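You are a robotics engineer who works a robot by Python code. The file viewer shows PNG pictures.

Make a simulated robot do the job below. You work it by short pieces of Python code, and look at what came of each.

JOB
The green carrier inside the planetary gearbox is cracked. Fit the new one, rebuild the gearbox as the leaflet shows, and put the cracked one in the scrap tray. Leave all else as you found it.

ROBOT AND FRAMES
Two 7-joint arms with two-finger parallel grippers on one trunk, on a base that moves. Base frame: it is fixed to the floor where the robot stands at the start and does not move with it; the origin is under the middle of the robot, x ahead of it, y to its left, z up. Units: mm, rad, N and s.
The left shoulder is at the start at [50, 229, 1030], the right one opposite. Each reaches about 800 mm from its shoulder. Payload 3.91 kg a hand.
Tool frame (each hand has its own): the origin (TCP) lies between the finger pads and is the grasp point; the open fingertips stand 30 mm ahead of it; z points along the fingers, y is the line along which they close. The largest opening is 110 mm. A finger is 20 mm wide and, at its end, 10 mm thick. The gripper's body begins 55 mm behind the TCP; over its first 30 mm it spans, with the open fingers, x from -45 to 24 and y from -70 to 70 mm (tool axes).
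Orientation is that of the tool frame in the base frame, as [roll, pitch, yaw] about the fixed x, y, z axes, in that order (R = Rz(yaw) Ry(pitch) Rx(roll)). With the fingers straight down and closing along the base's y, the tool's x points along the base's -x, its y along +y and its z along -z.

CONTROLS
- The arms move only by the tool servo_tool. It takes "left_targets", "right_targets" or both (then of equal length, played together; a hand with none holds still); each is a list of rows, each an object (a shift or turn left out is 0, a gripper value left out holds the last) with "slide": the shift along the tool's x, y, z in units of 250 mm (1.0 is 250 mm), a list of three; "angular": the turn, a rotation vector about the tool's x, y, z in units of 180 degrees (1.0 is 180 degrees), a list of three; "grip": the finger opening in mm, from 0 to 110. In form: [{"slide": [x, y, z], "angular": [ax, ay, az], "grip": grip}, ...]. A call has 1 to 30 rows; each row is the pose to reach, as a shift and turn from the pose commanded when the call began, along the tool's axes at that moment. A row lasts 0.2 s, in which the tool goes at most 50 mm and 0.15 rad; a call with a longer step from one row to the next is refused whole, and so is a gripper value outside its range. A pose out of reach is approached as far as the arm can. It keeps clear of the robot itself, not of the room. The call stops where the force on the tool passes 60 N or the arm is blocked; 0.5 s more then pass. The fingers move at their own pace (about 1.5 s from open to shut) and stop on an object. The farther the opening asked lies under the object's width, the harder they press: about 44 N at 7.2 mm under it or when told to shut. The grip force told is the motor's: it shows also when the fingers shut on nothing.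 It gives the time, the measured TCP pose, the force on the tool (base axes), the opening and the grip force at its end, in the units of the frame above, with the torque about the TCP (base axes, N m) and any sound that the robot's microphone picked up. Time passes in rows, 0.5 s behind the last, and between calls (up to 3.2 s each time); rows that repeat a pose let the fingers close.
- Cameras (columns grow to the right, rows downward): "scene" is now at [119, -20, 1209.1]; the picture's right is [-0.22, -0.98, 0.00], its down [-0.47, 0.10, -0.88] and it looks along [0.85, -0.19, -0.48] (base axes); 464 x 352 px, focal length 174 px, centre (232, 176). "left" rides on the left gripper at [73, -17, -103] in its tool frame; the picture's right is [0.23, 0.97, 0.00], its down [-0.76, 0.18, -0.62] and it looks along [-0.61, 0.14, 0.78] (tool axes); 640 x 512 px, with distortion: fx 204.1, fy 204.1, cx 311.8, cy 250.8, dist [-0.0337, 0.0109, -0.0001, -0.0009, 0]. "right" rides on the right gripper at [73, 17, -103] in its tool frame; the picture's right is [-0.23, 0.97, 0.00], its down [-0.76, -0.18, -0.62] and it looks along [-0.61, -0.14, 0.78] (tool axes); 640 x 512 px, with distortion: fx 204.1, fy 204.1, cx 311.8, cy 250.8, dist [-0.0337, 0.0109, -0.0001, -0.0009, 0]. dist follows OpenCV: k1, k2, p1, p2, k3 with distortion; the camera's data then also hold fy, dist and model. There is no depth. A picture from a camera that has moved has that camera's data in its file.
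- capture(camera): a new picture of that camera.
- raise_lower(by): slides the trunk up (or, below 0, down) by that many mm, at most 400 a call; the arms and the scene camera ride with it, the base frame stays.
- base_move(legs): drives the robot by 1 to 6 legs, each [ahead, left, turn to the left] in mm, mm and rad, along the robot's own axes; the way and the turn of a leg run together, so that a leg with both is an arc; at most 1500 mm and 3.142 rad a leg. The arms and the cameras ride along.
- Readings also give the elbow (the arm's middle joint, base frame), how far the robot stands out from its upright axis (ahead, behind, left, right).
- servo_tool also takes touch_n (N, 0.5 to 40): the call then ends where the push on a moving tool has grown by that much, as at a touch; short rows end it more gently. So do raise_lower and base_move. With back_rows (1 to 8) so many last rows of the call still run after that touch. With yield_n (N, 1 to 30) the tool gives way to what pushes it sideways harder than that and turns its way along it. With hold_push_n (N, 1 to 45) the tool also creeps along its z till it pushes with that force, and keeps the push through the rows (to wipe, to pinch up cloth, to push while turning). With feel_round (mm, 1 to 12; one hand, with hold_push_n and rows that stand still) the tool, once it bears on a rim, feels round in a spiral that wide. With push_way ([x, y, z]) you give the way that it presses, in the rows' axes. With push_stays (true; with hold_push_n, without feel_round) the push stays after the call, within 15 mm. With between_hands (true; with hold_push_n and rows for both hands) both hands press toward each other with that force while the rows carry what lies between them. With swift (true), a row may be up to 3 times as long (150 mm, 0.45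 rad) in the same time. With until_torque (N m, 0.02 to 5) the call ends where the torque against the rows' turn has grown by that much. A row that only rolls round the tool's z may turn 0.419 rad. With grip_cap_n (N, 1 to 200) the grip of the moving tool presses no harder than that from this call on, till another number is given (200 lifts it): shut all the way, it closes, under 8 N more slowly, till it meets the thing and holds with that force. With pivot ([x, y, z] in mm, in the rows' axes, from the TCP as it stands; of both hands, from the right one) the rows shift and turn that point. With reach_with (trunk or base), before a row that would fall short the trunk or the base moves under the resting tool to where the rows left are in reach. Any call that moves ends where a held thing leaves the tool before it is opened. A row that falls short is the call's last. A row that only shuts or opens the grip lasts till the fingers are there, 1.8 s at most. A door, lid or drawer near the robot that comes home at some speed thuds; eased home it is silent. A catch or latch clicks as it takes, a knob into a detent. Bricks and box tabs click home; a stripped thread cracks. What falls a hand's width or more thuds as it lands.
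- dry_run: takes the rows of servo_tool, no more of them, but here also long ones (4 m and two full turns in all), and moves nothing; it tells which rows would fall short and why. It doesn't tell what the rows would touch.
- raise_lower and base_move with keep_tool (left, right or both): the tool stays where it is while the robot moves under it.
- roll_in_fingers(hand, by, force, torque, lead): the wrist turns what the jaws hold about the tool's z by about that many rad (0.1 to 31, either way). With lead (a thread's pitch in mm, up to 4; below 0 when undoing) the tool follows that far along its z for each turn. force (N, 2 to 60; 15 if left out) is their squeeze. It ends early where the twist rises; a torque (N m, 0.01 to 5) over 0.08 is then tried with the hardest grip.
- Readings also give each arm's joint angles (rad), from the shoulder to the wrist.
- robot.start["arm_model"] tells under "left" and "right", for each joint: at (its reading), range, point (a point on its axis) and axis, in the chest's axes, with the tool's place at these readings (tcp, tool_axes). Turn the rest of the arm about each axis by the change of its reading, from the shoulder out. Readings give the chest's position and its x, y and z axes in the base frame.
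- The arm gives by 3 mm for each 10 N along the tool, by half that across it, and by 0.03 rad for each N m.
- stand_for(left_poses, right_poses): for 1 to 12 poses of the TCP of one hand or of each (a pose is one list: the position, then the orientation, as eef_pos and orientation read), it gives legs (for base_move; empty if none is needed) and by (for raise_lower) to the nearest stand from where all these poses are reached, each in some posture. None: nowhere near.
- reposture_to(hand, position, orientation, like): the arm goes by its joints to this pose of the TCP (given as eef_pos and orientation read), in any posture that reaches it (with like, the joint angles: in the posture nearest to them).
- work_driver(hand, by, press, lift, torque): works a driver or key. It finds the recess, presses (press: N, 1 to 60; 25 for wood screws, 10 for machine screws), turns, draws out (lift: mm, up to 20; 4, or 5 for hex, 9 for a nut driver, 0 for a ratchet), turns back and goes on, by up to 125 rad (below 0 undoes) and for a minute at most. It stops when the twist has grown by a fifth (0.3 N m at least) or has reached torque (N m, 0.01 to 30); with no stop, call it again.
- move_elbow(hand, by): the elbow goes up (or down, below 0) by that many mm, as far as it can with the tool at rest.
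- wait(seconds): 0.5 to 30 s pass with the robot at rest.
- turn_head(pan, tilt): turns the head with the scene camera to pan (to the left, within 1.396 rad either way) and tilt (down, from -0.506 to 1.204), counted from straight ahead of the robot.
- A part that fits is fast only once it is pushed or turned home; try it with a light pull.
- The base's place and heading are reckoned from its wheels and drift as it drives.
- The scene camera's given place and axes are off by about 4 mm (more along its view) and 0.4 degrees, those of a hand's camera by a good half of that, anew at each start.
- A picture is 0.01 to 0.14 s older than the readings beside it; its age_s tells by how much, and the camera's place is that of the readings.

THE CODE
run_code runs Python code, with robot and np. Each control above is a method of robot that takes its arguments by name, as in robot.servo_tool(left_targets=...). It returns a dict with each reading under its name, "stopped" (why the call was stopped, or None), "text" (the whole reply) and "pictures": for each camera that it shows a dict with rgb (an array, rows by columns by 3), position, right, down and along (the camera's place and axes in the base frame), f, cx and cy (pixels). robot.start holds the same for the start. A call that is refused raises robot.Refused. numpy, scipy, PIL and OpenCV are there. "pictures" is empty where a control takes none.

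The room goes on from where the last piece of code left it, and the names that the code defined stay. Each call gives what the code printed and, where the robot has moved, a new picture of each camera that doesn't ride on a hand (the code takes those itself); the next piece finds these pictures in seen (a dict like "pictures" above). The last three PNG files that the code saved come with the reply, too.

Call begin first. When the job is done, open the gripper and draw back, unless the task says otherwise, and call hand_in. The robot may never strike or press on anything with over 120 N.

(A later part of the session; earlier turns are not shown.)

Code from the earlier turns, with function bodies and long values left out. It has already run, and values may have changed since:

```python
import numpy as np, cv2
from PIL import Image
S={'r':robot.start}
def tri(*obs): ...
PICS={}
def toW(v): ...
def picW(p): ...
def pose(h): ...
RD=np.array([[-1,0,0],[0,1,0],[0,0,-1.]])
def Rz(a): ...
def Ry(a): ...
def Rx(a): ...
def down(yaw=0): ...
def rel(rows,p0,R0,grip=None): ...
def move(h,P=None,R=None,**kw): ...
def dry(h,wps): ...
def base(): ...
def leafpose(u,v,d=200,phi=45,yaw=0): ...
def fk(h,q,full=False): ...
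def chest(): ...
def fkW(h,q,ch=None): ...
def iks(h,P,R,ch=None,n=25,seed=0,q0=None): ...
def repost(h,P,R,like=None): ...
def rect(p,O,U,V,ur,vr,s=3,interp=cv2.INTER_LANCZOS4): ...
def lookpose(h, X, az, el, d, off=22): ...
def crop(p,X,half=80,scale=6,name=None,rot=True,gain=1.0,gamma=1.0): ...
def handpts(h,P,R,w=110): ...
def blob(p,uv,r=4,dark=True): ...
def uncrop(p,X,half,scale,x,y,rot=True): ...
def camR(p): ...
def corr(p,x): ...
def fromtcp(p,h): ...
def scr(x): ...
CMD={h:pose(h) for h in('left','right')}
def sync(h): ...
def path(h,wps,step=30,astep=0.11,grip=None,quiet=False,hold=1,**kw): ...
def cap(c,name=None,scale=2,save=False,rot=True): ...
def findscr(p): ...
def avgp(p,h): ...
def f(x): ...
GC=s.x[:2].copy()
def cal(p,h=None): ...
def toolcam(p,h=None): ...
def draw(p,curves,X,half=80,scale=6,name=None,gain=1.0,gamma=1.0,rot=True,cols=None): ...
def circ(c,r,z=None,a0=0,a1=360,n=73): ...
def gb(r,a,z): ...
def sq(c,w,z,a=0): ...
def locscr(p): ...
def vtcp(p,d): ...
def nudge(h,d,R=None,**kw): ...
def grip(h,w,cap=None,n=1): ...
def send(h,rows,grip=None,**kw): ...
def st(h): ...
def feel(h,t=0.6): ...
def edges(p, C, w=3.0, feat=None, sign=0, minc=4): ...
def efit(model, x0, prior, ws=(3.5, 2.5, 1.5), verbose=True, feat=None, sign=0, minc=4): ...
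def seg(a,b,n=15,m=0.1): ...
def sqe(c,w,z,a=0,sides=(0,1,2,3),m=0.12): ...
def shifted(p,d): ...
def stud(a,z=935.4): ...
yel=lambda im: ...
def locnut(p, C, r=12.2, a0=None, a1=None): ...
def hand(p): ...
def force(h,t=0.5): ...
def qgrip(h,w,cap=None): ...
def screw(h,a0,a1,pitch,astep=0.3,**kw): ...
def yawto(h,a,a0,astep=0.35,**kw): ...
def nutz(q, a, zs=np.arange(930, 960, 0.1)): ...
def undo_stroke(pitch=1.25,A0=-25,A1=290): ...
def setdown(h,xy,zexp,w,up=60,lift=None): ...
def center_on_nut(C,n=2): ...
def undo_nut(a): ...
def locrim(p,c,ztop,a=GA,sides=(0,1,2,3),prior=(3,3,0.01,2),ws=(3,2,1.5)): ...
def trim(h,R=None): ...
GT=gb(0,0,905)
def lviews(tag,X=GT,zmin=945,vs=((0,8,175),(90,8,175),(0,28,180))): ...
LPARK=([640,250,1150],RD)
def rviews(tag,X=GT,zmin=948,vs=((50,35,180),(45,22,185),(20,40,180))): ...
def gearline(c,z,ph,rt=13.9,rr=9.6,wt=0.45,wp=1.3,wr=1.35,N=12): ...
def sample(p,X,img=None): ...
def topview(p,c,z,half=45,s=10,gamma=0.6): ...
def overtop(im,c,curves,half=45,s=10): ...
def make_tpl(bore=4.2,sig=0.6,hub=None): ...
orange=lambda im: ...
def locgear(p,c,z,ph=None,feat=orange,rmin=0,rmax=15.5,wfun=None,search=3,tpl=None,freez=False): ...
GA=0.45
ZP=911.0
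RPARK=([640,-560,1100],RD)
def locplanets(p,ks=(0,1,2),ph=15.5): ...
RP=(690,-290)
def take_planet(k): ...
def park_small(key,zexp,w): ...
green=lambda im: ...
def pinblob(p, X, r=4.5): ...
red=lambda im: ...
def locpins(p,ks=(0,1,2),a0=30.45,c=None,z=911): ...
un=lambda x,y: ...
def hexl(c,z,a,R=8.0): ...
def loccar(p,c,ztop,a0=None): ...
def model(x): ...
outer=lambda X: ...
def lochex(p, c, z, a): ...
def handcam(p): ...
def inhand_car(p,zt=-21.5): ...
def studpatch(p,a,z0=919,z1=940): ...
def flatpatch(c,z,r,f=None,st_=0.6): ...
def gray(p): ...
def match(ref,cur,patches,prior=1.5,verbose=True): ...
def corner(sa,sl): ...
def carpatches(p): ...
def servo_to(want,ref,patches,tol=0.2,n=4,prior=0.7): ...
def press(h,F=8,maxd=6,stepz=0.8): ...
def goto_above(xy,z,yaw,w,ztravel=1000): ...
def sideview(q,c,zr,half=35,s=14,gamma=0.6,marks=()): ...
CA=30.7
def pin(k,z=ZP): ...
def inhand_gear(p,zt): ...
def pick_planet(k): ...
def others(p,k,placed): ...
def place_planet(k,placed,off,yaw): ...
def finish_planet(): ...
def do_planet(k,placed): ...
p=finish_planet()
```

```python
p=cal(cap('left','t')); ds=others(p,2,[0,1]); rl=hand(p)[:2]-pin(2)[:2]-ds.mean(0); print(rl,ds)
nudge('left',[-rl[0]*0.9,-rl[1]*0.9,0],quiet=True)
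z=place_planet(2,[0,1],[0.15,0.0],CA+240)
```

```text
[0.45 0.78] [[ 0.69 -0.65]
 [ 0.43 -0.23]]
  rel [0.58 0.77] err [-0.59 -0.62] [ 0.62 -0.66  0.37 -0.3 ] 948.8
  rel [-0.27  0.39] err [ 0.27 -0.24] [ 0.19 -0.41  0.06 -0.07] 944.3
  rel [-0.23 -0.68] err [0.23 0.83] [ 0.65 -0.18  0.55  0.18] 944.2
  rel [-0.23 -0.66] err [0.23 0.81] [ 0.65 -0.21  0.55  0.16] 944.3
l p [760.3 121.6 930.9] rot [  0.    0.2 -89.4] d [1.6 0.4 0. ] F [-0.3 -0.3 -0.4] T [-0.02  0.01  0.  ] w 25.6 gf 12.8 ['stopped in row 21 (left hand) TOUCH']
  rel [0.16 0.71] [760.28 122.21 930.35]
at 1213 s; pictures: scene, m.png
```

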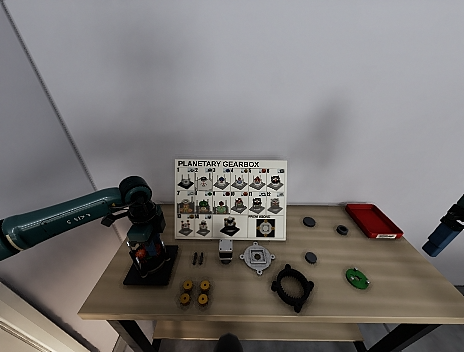

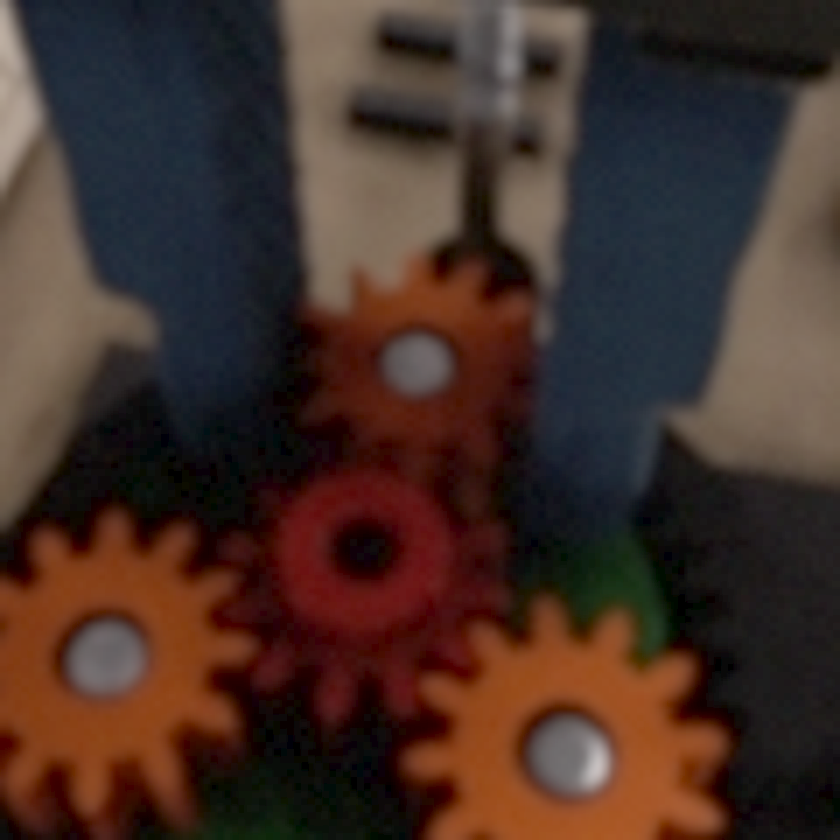

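```python
p=finish_planet()
nudge('left',[0,0,1000-CMD['left'][0][2]],step=20,quiet=True); yawto('left',0,CA+240,astep=0.25)
qgrip('left',100)
ims=lviews('stage2',vs=((0,8,175),(45,28,180))); Image.fromarray(np.hstack(ims)).save('m2.png')
for n in('stage2l0','stage2l1'):
    p=cal(PICS[n]); o=locplanets(p); c=o[:,:2].mean(0); d=o[:,:2]-c
    print(c-GC,np.linalg.norm(d,axis=1),np.degrees(np.arctan2(d[:,1],d[:,0]))%120,o[:,2],o[:,3])
goto_above(RP,905,45+GA,110)
def ringcurves(p,c,z,a,R=45.0,re=7.5):
    az=np.degrees(np.arctan2(*(np.array(c[:2])-p['position'][:2])[::-1])); out=[]
    # far outline of the top face: body arc between the two far ears, and the outer arcs of the ears
    k0=int(np.floor((az-a)/90)); e0=a+90*k0
    out.append(circ([c[0],c[1],z],R,a0=e0+16,a1=e0+74,n=30))
    for e,(b0,b1) in((e0,(-70,80)),(e0+90,(-80,70)),(e0-90,(30,100)),(e0+180,(-100,-30))):
        cc=[c[0]+52*np.cos(np.radians(e)),c[1]+52*np.sin(np.radians(e)),z]; out.append(circ(cc,re,a0=e+b0,a1=e+b1,n=14))
    out.append(circ([c[0],c[1],z],R,a0=e0-45,a1=e0-18,n=14)); out.append(circ([c[0],c[1],z],R,a0=e0+108,a1=e0+135,n=14))
    return out
p=cal(cap('left','ringp'))
x=efit(lambda x:[(p,c) for c in ringcurves(p,x,x[3],x[2],45,x[4])],[*RP,GA,845,7.5],[3,3,3,0.7,1],ws=(5,3,2,1.5)); print(hand(p))
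draw(p,ringcurves(p,x,x[3],x[2],45,x[4]),[*RP,845],95,5,'m',gamma=0.6);
```

```text
z 930.8 cmd 930.1 [ 0.5 -0.3  2.5] 
   z 930.6 cmd 929.3 [0.2 0.2 4.5] 
[-0.32  0.38] [24.09 23.84 23.91] [31.5  31.64 31.05] [16.1  17.44 15.05] [0.07 0.08 0.08]
[ 0.24 -0.44] [24.22 23.79 23.79] [31.35 31.93 30.76] [16.28 17.3  14.8 ] [0.15 0.09 0.1 ]
fit [ 689.32 -290.99    0.36  845.65    7.66] n 112 / 114 med 0.15
[ 690.01 -288.62  904.65]
at 1235 s; pictures: scene, m2.png, m.png
```

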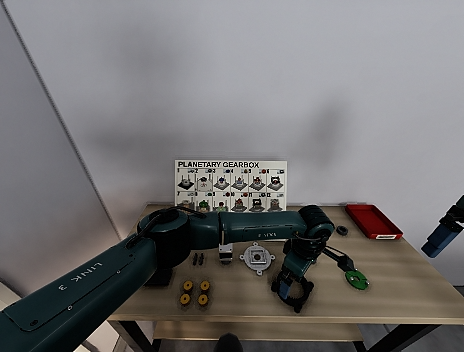

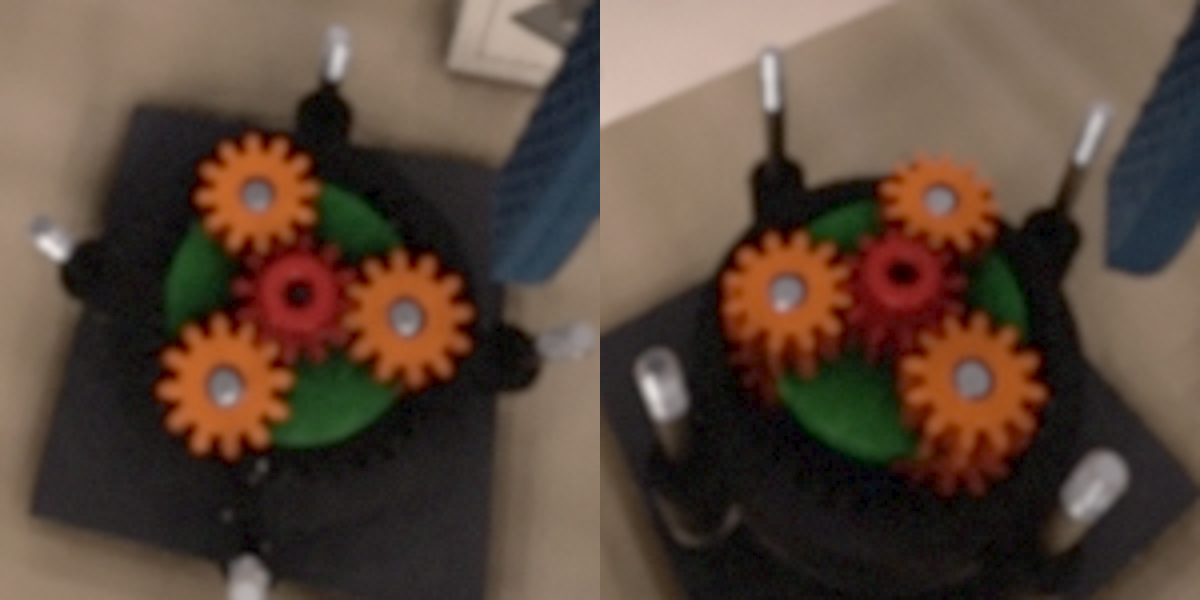

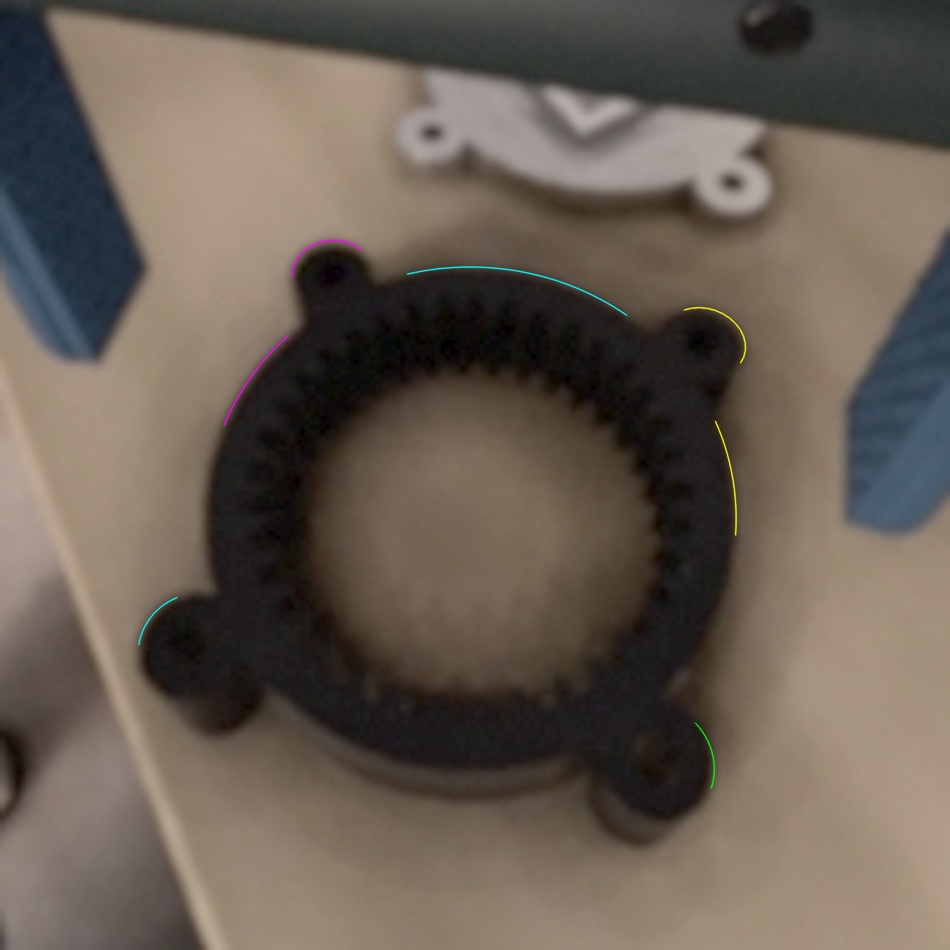

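```python
e=x[:2]-hand(p)[:2]; nudge('left',[e[0],e[1],-20],down(45+x[2]),quiet=True)
p=cal(cap('left','t')); x=efit(lambda x:[(p,c) for c in ringcurves(p,x,x[3],x[2],45,7.66)],[x[0],x[1],x[2],845.6],[3,3,3,0.7],ws=(4,2,1.5)); e=x[:2]-hand(p)[:2]; print(e,hand(p))
nudge('left',[e[0]*0.8,e[1]*0.8,0],quiet=True)
r=nudge('left',[0,0,859.7-hand(p)[2]],step=3,touch_n=4); assert not r['stopped']
grip('left',0,cap=35)
r=nudge('left',[0,0,10],step=2,touch_n=6); assert not r['stopped']
goto_above(GC,983,45+GA,None,ztravel=1015)
def inhand_ring(p):
    q=handcam(p)
    def model(x):
        cs=ringcurves(q,x,x[3],x[2],45,7.66)
        return [(q,c) for c in cs[:3]]
    x=efit(model,[0,0,-45,-13.5],[3,3,3,0.01],ws=(4,2,1.5)); return x,q
p=cal(cap('left','ring_h'))
for n in('ring_up2','ring_up1','ring_h'): x,q=inhand_ring(cal(PICS[n])); print(hand(cal(PICS[n])))
Image.fromarray(np.hstack([np.array(crop(handcam(cal(PICS[n])),[0,0,-25],115,4,gamma=0.5)) for n in('ring_up2','ring_h')])).save('m.png')
```

```text
fit [ 688.98 -291.64    0.38  845.1 ] n 114 / 114 med 0.17
[0.61 1.16] [ 688.36 -292.8   883.07]
l p [ 689.4 -290.5  859.1] rot [ 0.   0.1 45.4] d [-0.4  1.  -2.5] F [ 0.6 -0.1 -0.5] T [ 0.02 -0.01 -0.03] w 109.9 gf 0.0 
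l p [ 689.7 -290.   861.5] rot [ 0.   0.1 45.4] d [-0.1  1.4 -0.1] F [-0.7 -0.4 -0.2] T [-0.    0.03  0.03] w 89.5 gf 34.1 
l p [ 689.9 -290.4  870.7] rot [ 0.   0.1 45.4] d [ 0.1  1.1 -0.9] F [-0.  -0.1 -0.8] T [-0.02  0.06 -0.02] w 89.5 gf 33.0 
fit [ -0.93  -0.47 -44.68 -13.5 ] n 58 / 58 med 0.13
[759.15 145.38 980.77]
fit [ -0.93  -0.47 -44.69 -13.5 ] n 58 / 58 med 0.11
[759.41 145.26 961.22]
fit [ -2.27  -0.6  -44.67 -13.5 ] n 58 / 58 med 0.15
[758.93 147.99 981.65]
at 1248 s; pictures: scene, m.png
```

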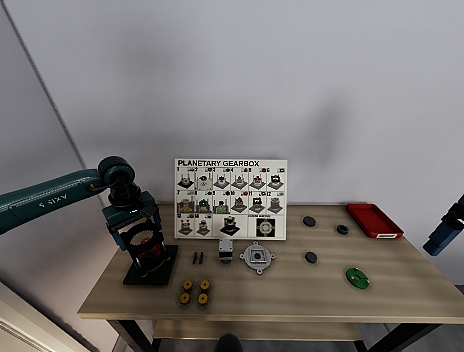

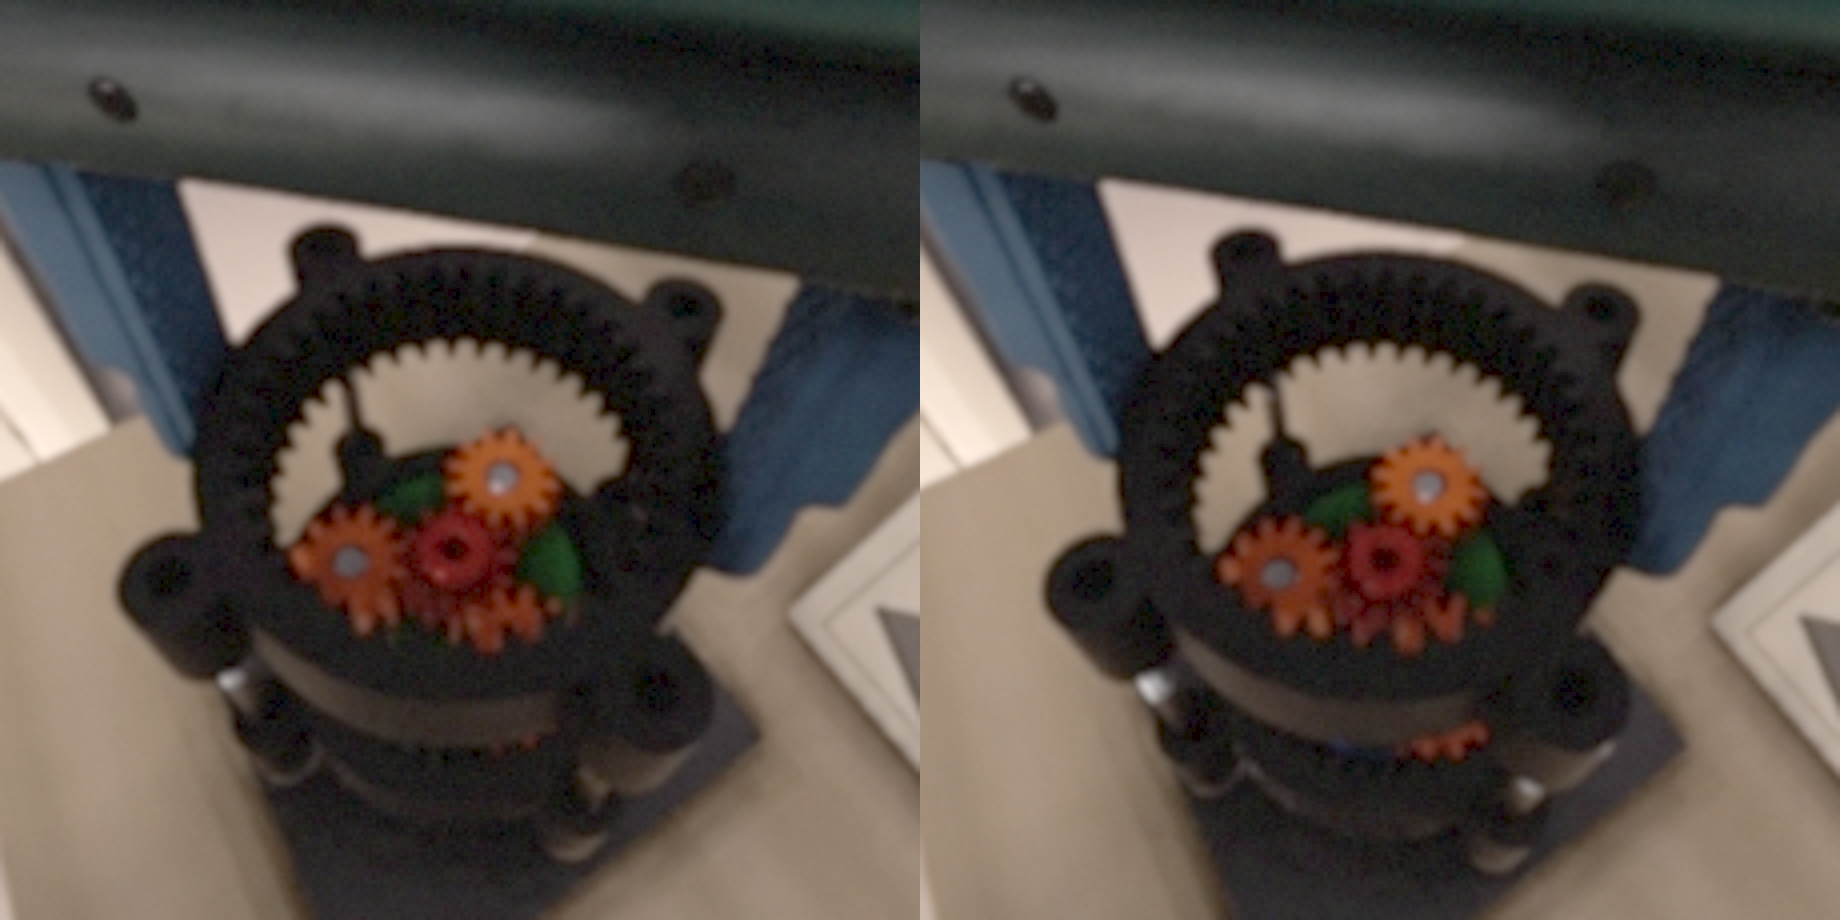

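```python
A,B=handcam(cal(PICS['ring_up2'])),handcam(cal(PICS['ring_h']))
e45=52/np.sqrt(2)
pt=[flatpatch([e45,e45],-13.5,11,lambda X:X[:,0]+X[:,1]>2*e45-3),flatpatch([e45,-e45],-13.5,11,lambda X:X[:,0]-X[:,1]>2*e45-3),
    flatpatch([-e45,e45],-13.5,11,lambda X:X[:,1]>e45+2),flatpatch([36,0],-39.5,9),flatpatch([25,-26],-39.5,7)]
Bq=match(A,B,pt,prior=3); dR=B['position']-Bq['position']; print('ring shift in hand',dR)
refR=cal(PICS['ring_up1'])
def ringpatches(): return [corner(1,-1),flatpatch(stud(90,887),887,9),flatpatch(gb(0,0,917),917,8.5),flatpatch(pin(0),911,14)]
ims=[draw(cal(PICS[n]),[X[::3] for X in ringpatches()],gb(0,0,930),115,4,gamma=0.5) for n in('ring_up1','ring_up2')]
Image.fromarray(np.hstack(ims)).save('m.png')
for n in('ring_up0','ring_up1','ring_up2','ring_h'):
    p=cal(PICS[n]); o=locplanets(p,ks=(0,1)); print(n,hand(p),(o[:,:2]-np.array([gb(24,30.45+120*k,0)[:2] for k in(0,1)])).ravel(),o[:,2:].ravel())
```

```text
match d [-0.55  0.02  1.84] ncc [1.   0.99 1.   1.   1.  ]
ring shift in hand [ 0.55 -0.02 -1.84]
ring_up0 [758.44 144.42 946.01] [-0.82 -0.38 -1.23 -0.55] [15.02  0.26 15.6   0.17]
ring_up1 [759.41 145.26 961.22] [-0.69 -0.08 -0.36 -1.23] [17.62  0.51 18.05  0.36]
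ring_up2 [759.15 145.38 980.77] [0.41 0.44 0.01 0.15] [15.44  0.17 15.49  0.36]
ring_h [758.93 147.99 981.65] [ 0.56  0.7   0.28 -0.1 ] [15.91  0.18 15.49  0.34]
at 1248 s; pictures: m.png
```

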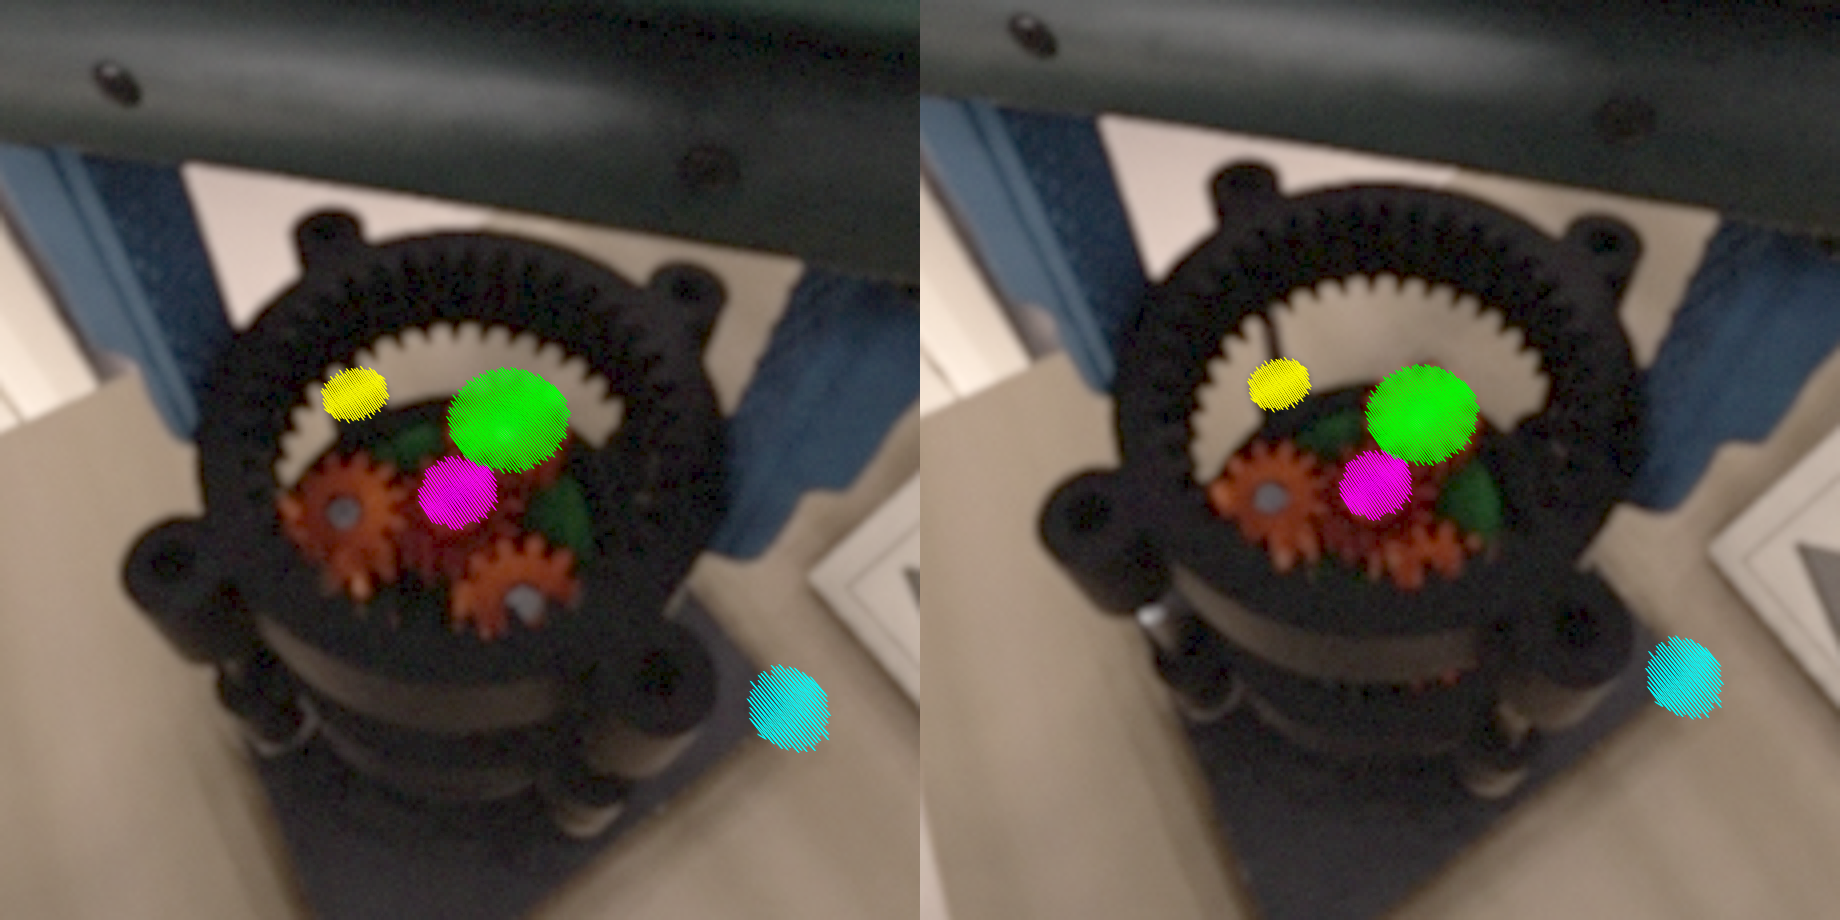

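```python
refR=shifted(cal(PICS['ring_up2']),np.array([-0.2,-0.3,0]))
RPAT=[corner(1,-1),flatpatch(stud(90,887),887,9),flatpatch(gb(0,0,917),917,8.5)]
wantR=GC-np.array([0.46,0.46])
def servo_to(want,ref,patches,tol=0.3,n=5,prior=0.7,gain=0.7):
    for k in range(n):
        p=cal(cap('left','t')); q=match(ref,p,patches,prior=prior,verbose=False); e=want-hand(q)[:2]; print('   hand',hand(q),'err',e)
        if np.linalg.norm(e)<tol or k==n-1: break
        assert np.linalg.norm(e)<6
        g=0.9 if np.linalg.norm(e)>1.5 else gain
        nudge('left',[e[0]*g,e[1]*g,0],quiet=True)
    return q
q=servo_to(wantR,refR,RPAT)
r=nudge('left',[0,0,-14],step=0.8,touch_n=4)
p=cal(cap('left','t')); crop(handcam(p),[0,0,-25],115,5,'m',gamma=0.5);
```

```text
hand [758.71 148.58 980.33] err [-0.45 -3.63]
   hand [758.65 143.66 982.28] err [-0.39  1.29]
   hand [758.7  145.15 981.82] err [-0.44 -0.2 ]
   hand [757.55 144.98 981.54] err [ 0.71 -0.03]
   hand [757.58 145.03 981.45] err [ 0.68 -0.08]
l p [758.5 143.5 976.5] rot [-0.1  0.1 45.3] d [0.3 0.7 0. ] F [-0.9  0.6 -0.5] T [ 0.01 -0.05  0.01] w 89.5 gf 33.5 ['stopped in row 10 (left hand) TOUCH']
at 1253 s; pictures: scene, m.png
```

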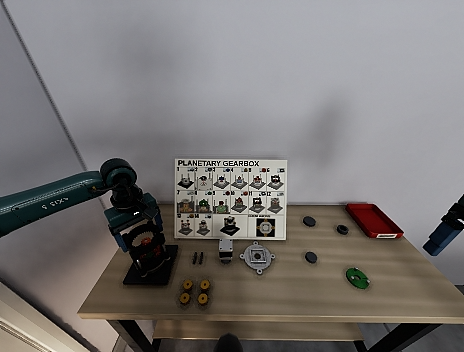

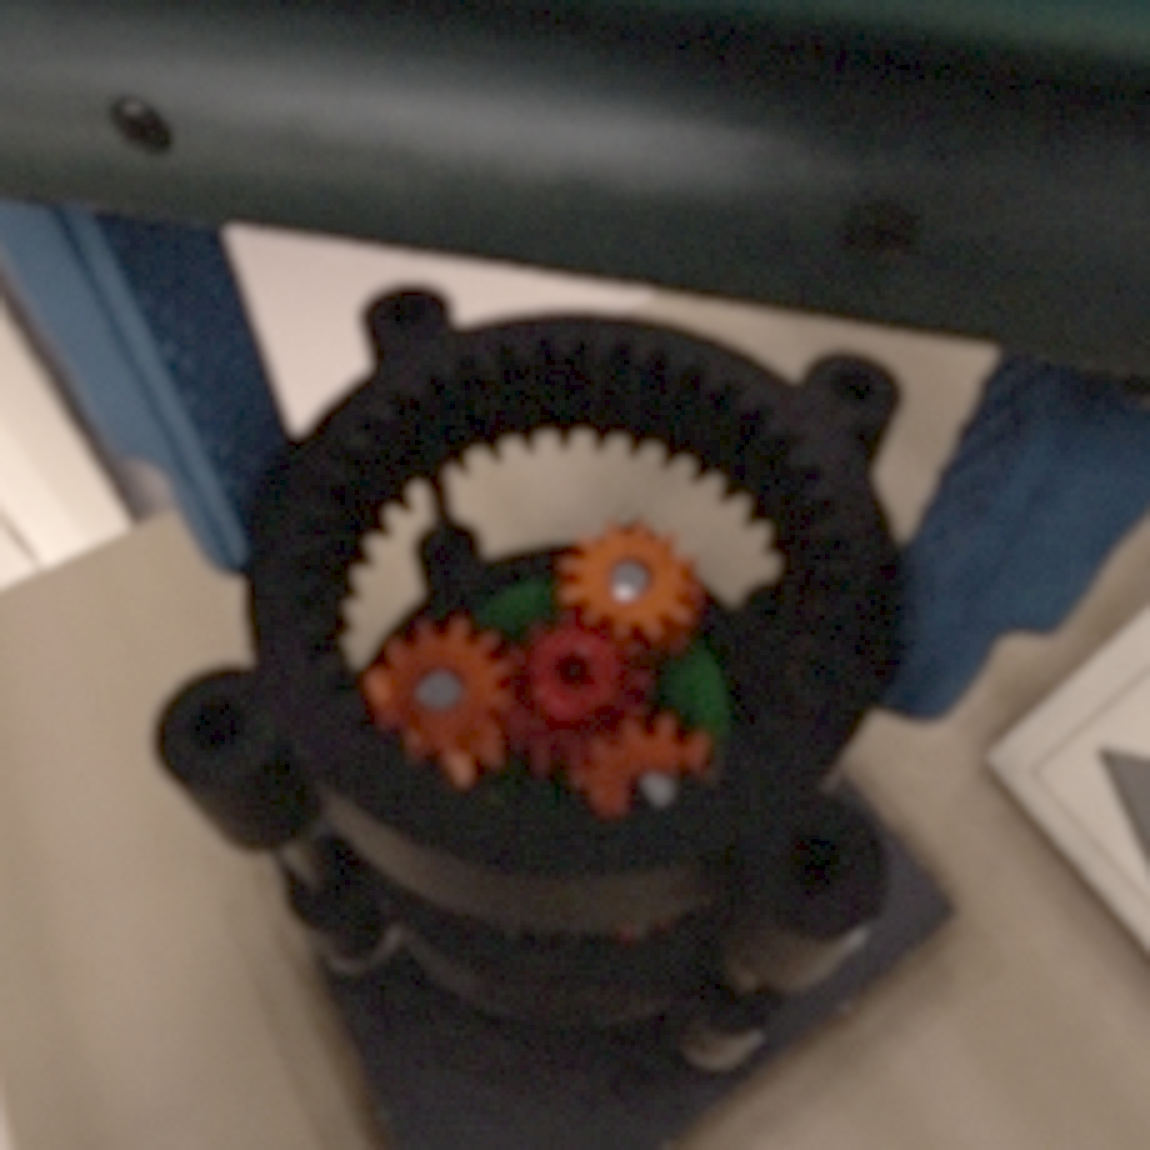

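```python
q=match(refR,p,RPAT,prior=0.7); print(hand(q),wantR-hand(q)[:2])
press('left',4,maxd=4)
p=cal(cap('left','t')); q=match(refR,p,RPAT,prior=0.7); print(hand(q),wantR-hand(q)[:2]); st('left')
```

```text
match d [-0.31  0.43 -0.98] ncc [0.99 0.98 0.91]
[758.06 144.99 975.47] [ 0.2  -0.04]
   z 976.6 cmd 975.7 [0.2 2.7 0.6] 
   z 974.4 cmd 974.9 [ 0.3  0.7 -0.9] 
   z 973.8 cmd 974.1 [-0.1  0.5 -0.6] 
   z 974.1 cmd 973.3 [ 0.1  0.1 -0.7] 
   z 973.0 cmd 972.5 [-0.  -0.1 -1. ] 
   z 973.1 cmd 971.7 [-0.  -0.1 -1.4] 
match d [-0.64  0.8  -0.91] ncc [0.99 0.97 0.89]
[758.17 145.1  971.58] [ 0.09 -0.15]
l p [758.7 144.6 973.1] rot [-0.1  0.1 45.3] d [0.5 1.7 1.4] F [ 0.   0.5 -0.8] T [-0.02  0.01 -0.02] w 89.5 gf 33.9 ['taken']
at 1259 s; pictures: scene
```

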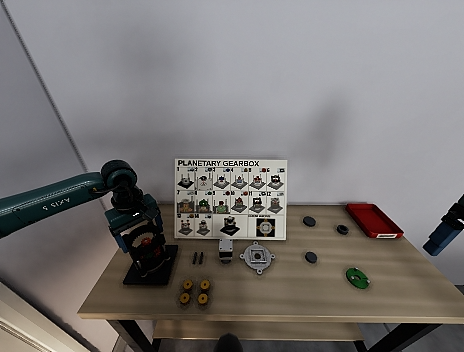

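```python
r=nudge('left',[0,0,-16],step=1.2,touch_n=4)
if not r['stopped']:
    r=nudge('left',[0,0,-10],step=0.6,touch_n=4)
p=cal(cap('left','t')); print(hand(p)); crop(handcam(p),[0,0,-25],115,5,'m',gamma=0.5);
```

```text
l p [757.3 143.6 965.3] rot [ 0.   0.1 45.3] d [-0.9  0.7  0. ] F [-0.8  0.3 -1.3] T [0.03 0.03 0.06] w 89.5 gf 34.3 ['stopped in row 8 (left hand) TOUCH']
[758.09 143.51 964.97]
at 1261 s; pictures: scene, m.png
```

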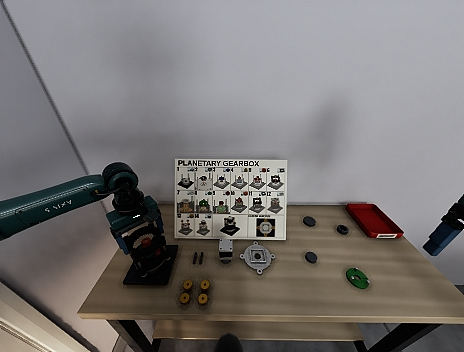

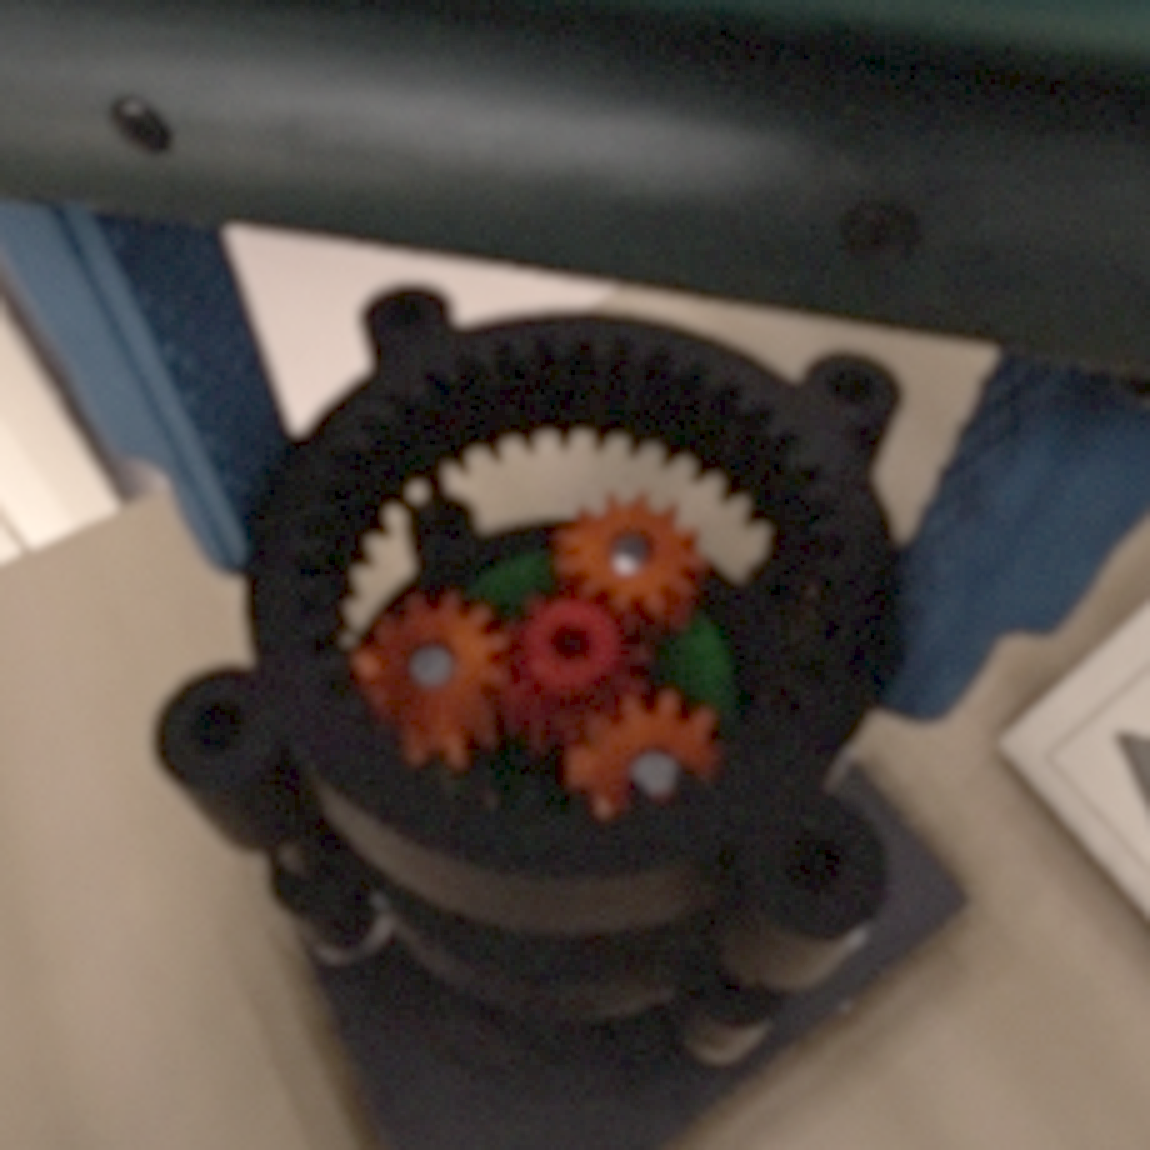

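```python
def creep(h,dist,stepz=1.5,F=4,center=0.0):
    z0=CMD[h][0][2]
    while CMD[h][0][2]>z0-dist+0.01:
        nudge(h,[0,0,-stepz],quiet=True); heard=[l for l in S['r']['text'].split('\n') if 'heard' in l]; f=force(h)
        print('   z',pose(h)[0][2],'cmd',round(CMD[h][0][2],1),f.round(1),toW(S['r'][h+'_wrist_torque']).round(2),heard or '')
        if f[2]>F or np.linalg.norm(f[:2])>12: return f
        if center and np.linalg.norm(f[:2])>2: CMD_=np.clip(f[:2]*center,-0.5,0.5); nudge(h,[CMD_[0],CMD_[1],0],quiet=True)
    return None
f=creep('left',20,1.5,4,center=0.12)
p=cal(cap('left','t')); print(hand(p)); crop(handcam(p),[0,0,-25],115,5,'m',gamma=0.5);
```

```text
z 965.8 cmd 963.8 [-0.1  2.9 -0.2] [0.08 0.02 0.01] 
   z 962.8 cmd 962.3 [ 0.2  3.1 -0.1] [0.06 0.   0.01] 
   z 960.3 cmd 960.8 [ 0.1  1.  -0. ] [ 0.01 -0.04  0.04] 
   z 958.5 cmd 959.3 [ 0.4  0.2 -0.8] [-0.01  0.01  0.01] 
   z 957.2 cmd 957.8 [ 0.1  0.2 -0.8] [ 0.   -0.02  0.  ] 
   z 956.3 cmd 956.3 [ 0.  -0.  -0.3] [-0.03  0.03  0.01] 
   z 955.1 cmd 954.8 [-0.1 -0.  -0.7] [-0.01 -0.01 -0.02] 
   z 952.8 cmd 953.3 [ 0.2  0.2 -0.4] [0.03 0.03 0.  ] 
   z 952.8 cmd 951.8 [ 0.1  0.1 -0.8] [-0.   -0.01  0.  ] 
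   z 951.3 cmd 950.3 [ 0.1  0.1 -1. ] [-0.02 -0.    0.  ] 
   z 950.1 cmd 948.8 [ 0.1 -0.4 -0.7] [-0.03 -0.   -0.01] 
   z 947.6 cmd 947.3 [ 0.3  0.1 -0.5] [-0.03  0.02  0.02] 
   z 946.8 cmd 945.8 [ 1.5 -0.  -0.1] [ 0.01 -0.04  0.03] 
   z 944.2 cmd 944.3 [ 0.5  0.2 -1.3] [ 0.01  0.02 -0.01] 
[757.46 144.66 944.5 ]
at 1276 s; pictures: scene, m.png
```

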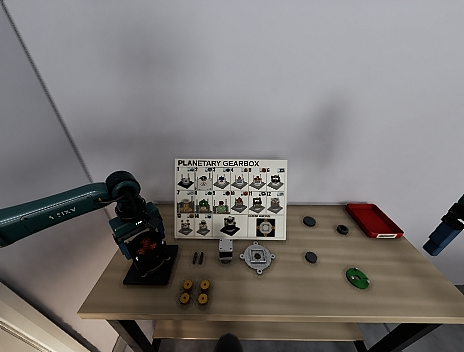

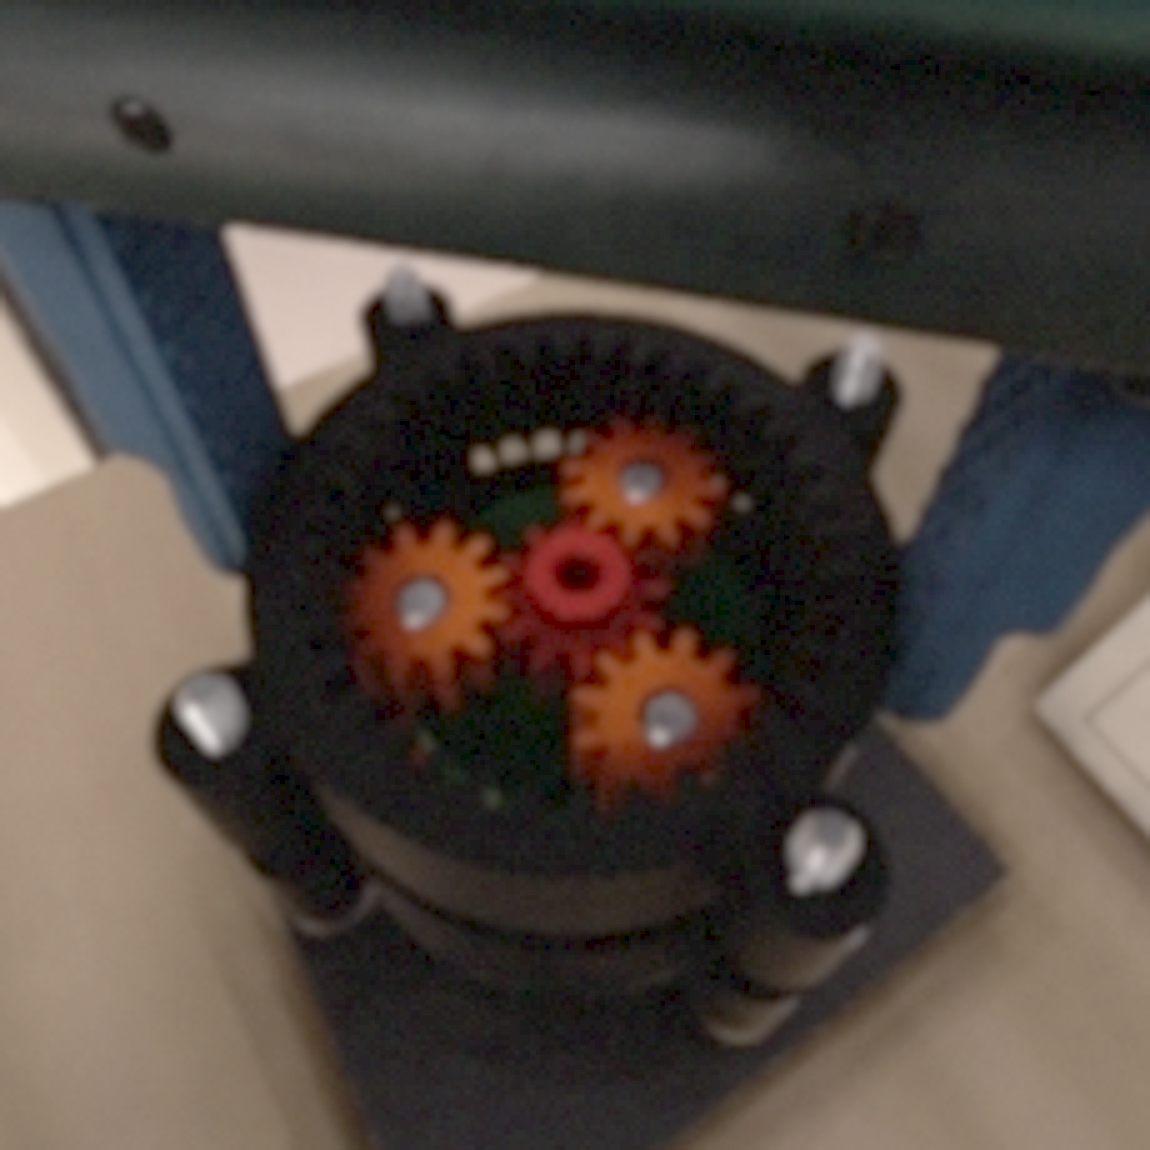

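```python
f=creep('left',21,1.5,7,center=0.12)
p=cal(cap('left','t')); print(hand(p)); crop(handcam(p),[0,0,-25],115,5,'m',gamma=0.5);
```

```text
z 942.4 cmd 942.8 [ 0.1  0.3 -1. ] [-0.01  0.   -0.02] 
   z 941.1 cmd 941.3 [ 0.1 -0.2 -1. ] [0.03 0.   0.02] 
   z 939.8 cmd 939.8 [ 0.1 -0.4 -0.9] [0.02 0.   0.01] 
   z 938.3 cmd 938.3 [ 0.1  2.5 -0.1] [0.01 0.02 0.03] 
   z 937.2 cmd 936.8 [-0.1  0.4 -0.8] [ 0.01  0.02 -0.04] 
   z 934.9 cmd 935.3 [-0.  -0.1 -0.5] [-0.01 -0.01 -0.01] 
   z 932.9 cmd 933.8 [ 0.3  0.2 -1. ] [-0.    0.02 -0.03] 
   z 933.1 cmd 932.3 [ 0.2 -0.  -1. ] [-0.01 -0.02  0.  ] 
   z 931.7 cmd 930.8 [ 0.1  0.3 -1. ] [-0.01  0.02  0.01] 
   z 929.5 cmd 929.3 [ 0.5 -0.3 -1.2] [-0.01 -0.02  0.02] 
   z 929.1 cmd 927.8 [0.7 0.5 0.2] [-0.02  0.04 -0.02] 
   z 929.1 cmd 926.3 [-0.  -0.1  2.5] [-0.04 -0.02 -0.01] 
   z 929.1 cmd 924.8 [-0.7  0.6  6.7] [ 0.06  0.1  -0.03] 
   z 929.1 cmd 923.3 [-1.4  1.3 10.5] [0.02 0.13 0.01] 
[758.01 144.56 929.25]
at 1291 s; pictures: scene, m.png
```

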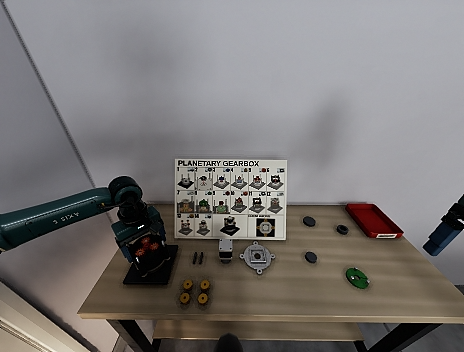

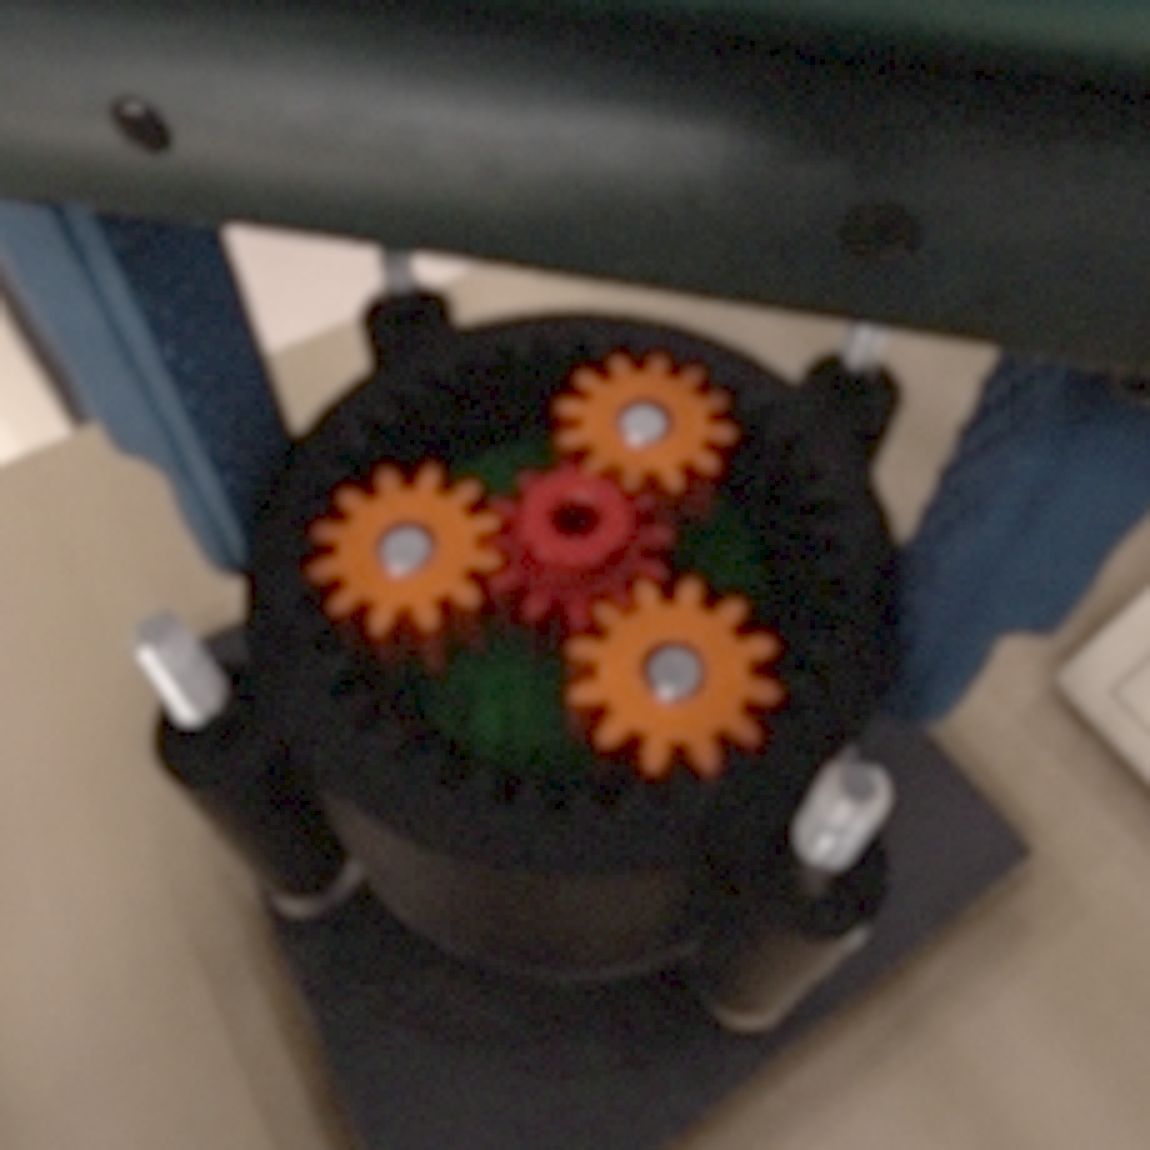

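```python
nudge('left',[0,0,4.5],quiet=True); print(force('left'))
grip('left',110); nudge('left',[0,0,60],step=6,quiet=True)
p=cal(cap('left','stage2c')); o=locplanets(p); c=o[:,:2].mean(0); d=o[:,:2]-c
print(c-GC,np.linalg.norm(d,axis=1),np.degrees(np.arctan2(d[:,1],d[:,0]))%120,o[:,2],o[:,3])
path('left',[([750,150,1080],RD),LPARK],quiet=True)
path('right',[([700,-350,1080],RD),([720,-170,1050],Rz(30)@Ry(-15)@RD),([740,60,1020],Rz(45)@Ry(-20)@RD)],quiet=True)
ims=rviews('chk',vs=((50,35,180),))
Image.fromarray(np.hstack([np.array(crop(cal(PICS[n]),GT,75,5,gamma=0.6)) for n in('openr0','chkr0')])).save('m.png')
path('right',[([740,60,1030],Rz(35)@Ry(-22)@RD),([720,-170,1060],Rz(20)@Ry(-10)@RD),RPARK],quiet=True)
```

```text
[ 0.11 -0.07 -0.09]
l p [758.  144.6 929.1] rot [-0.   0.  45.9] d [-0.3  0.7  1.3] F [ 1.  -0.1 -0.1] T [0.04 0.02 0.05] w 109.8 gf 0.1 
[ 0.9  -0.41] [24.18 23.77 23.89] [31.25 31.49 30.53] [16.11 17.46 13.95] [0.11 0.09 0.09]
r p [770.4 140.1 985.5] rot [  0.3 -22.8  50.2] d [-4.1  2.4 -0.7] F [-0.6  0.6 -0.7] T [0.02 0.03 0.  ] w 110.2 gf 0.1
at 1311 s; pictures: scene, m.png
```

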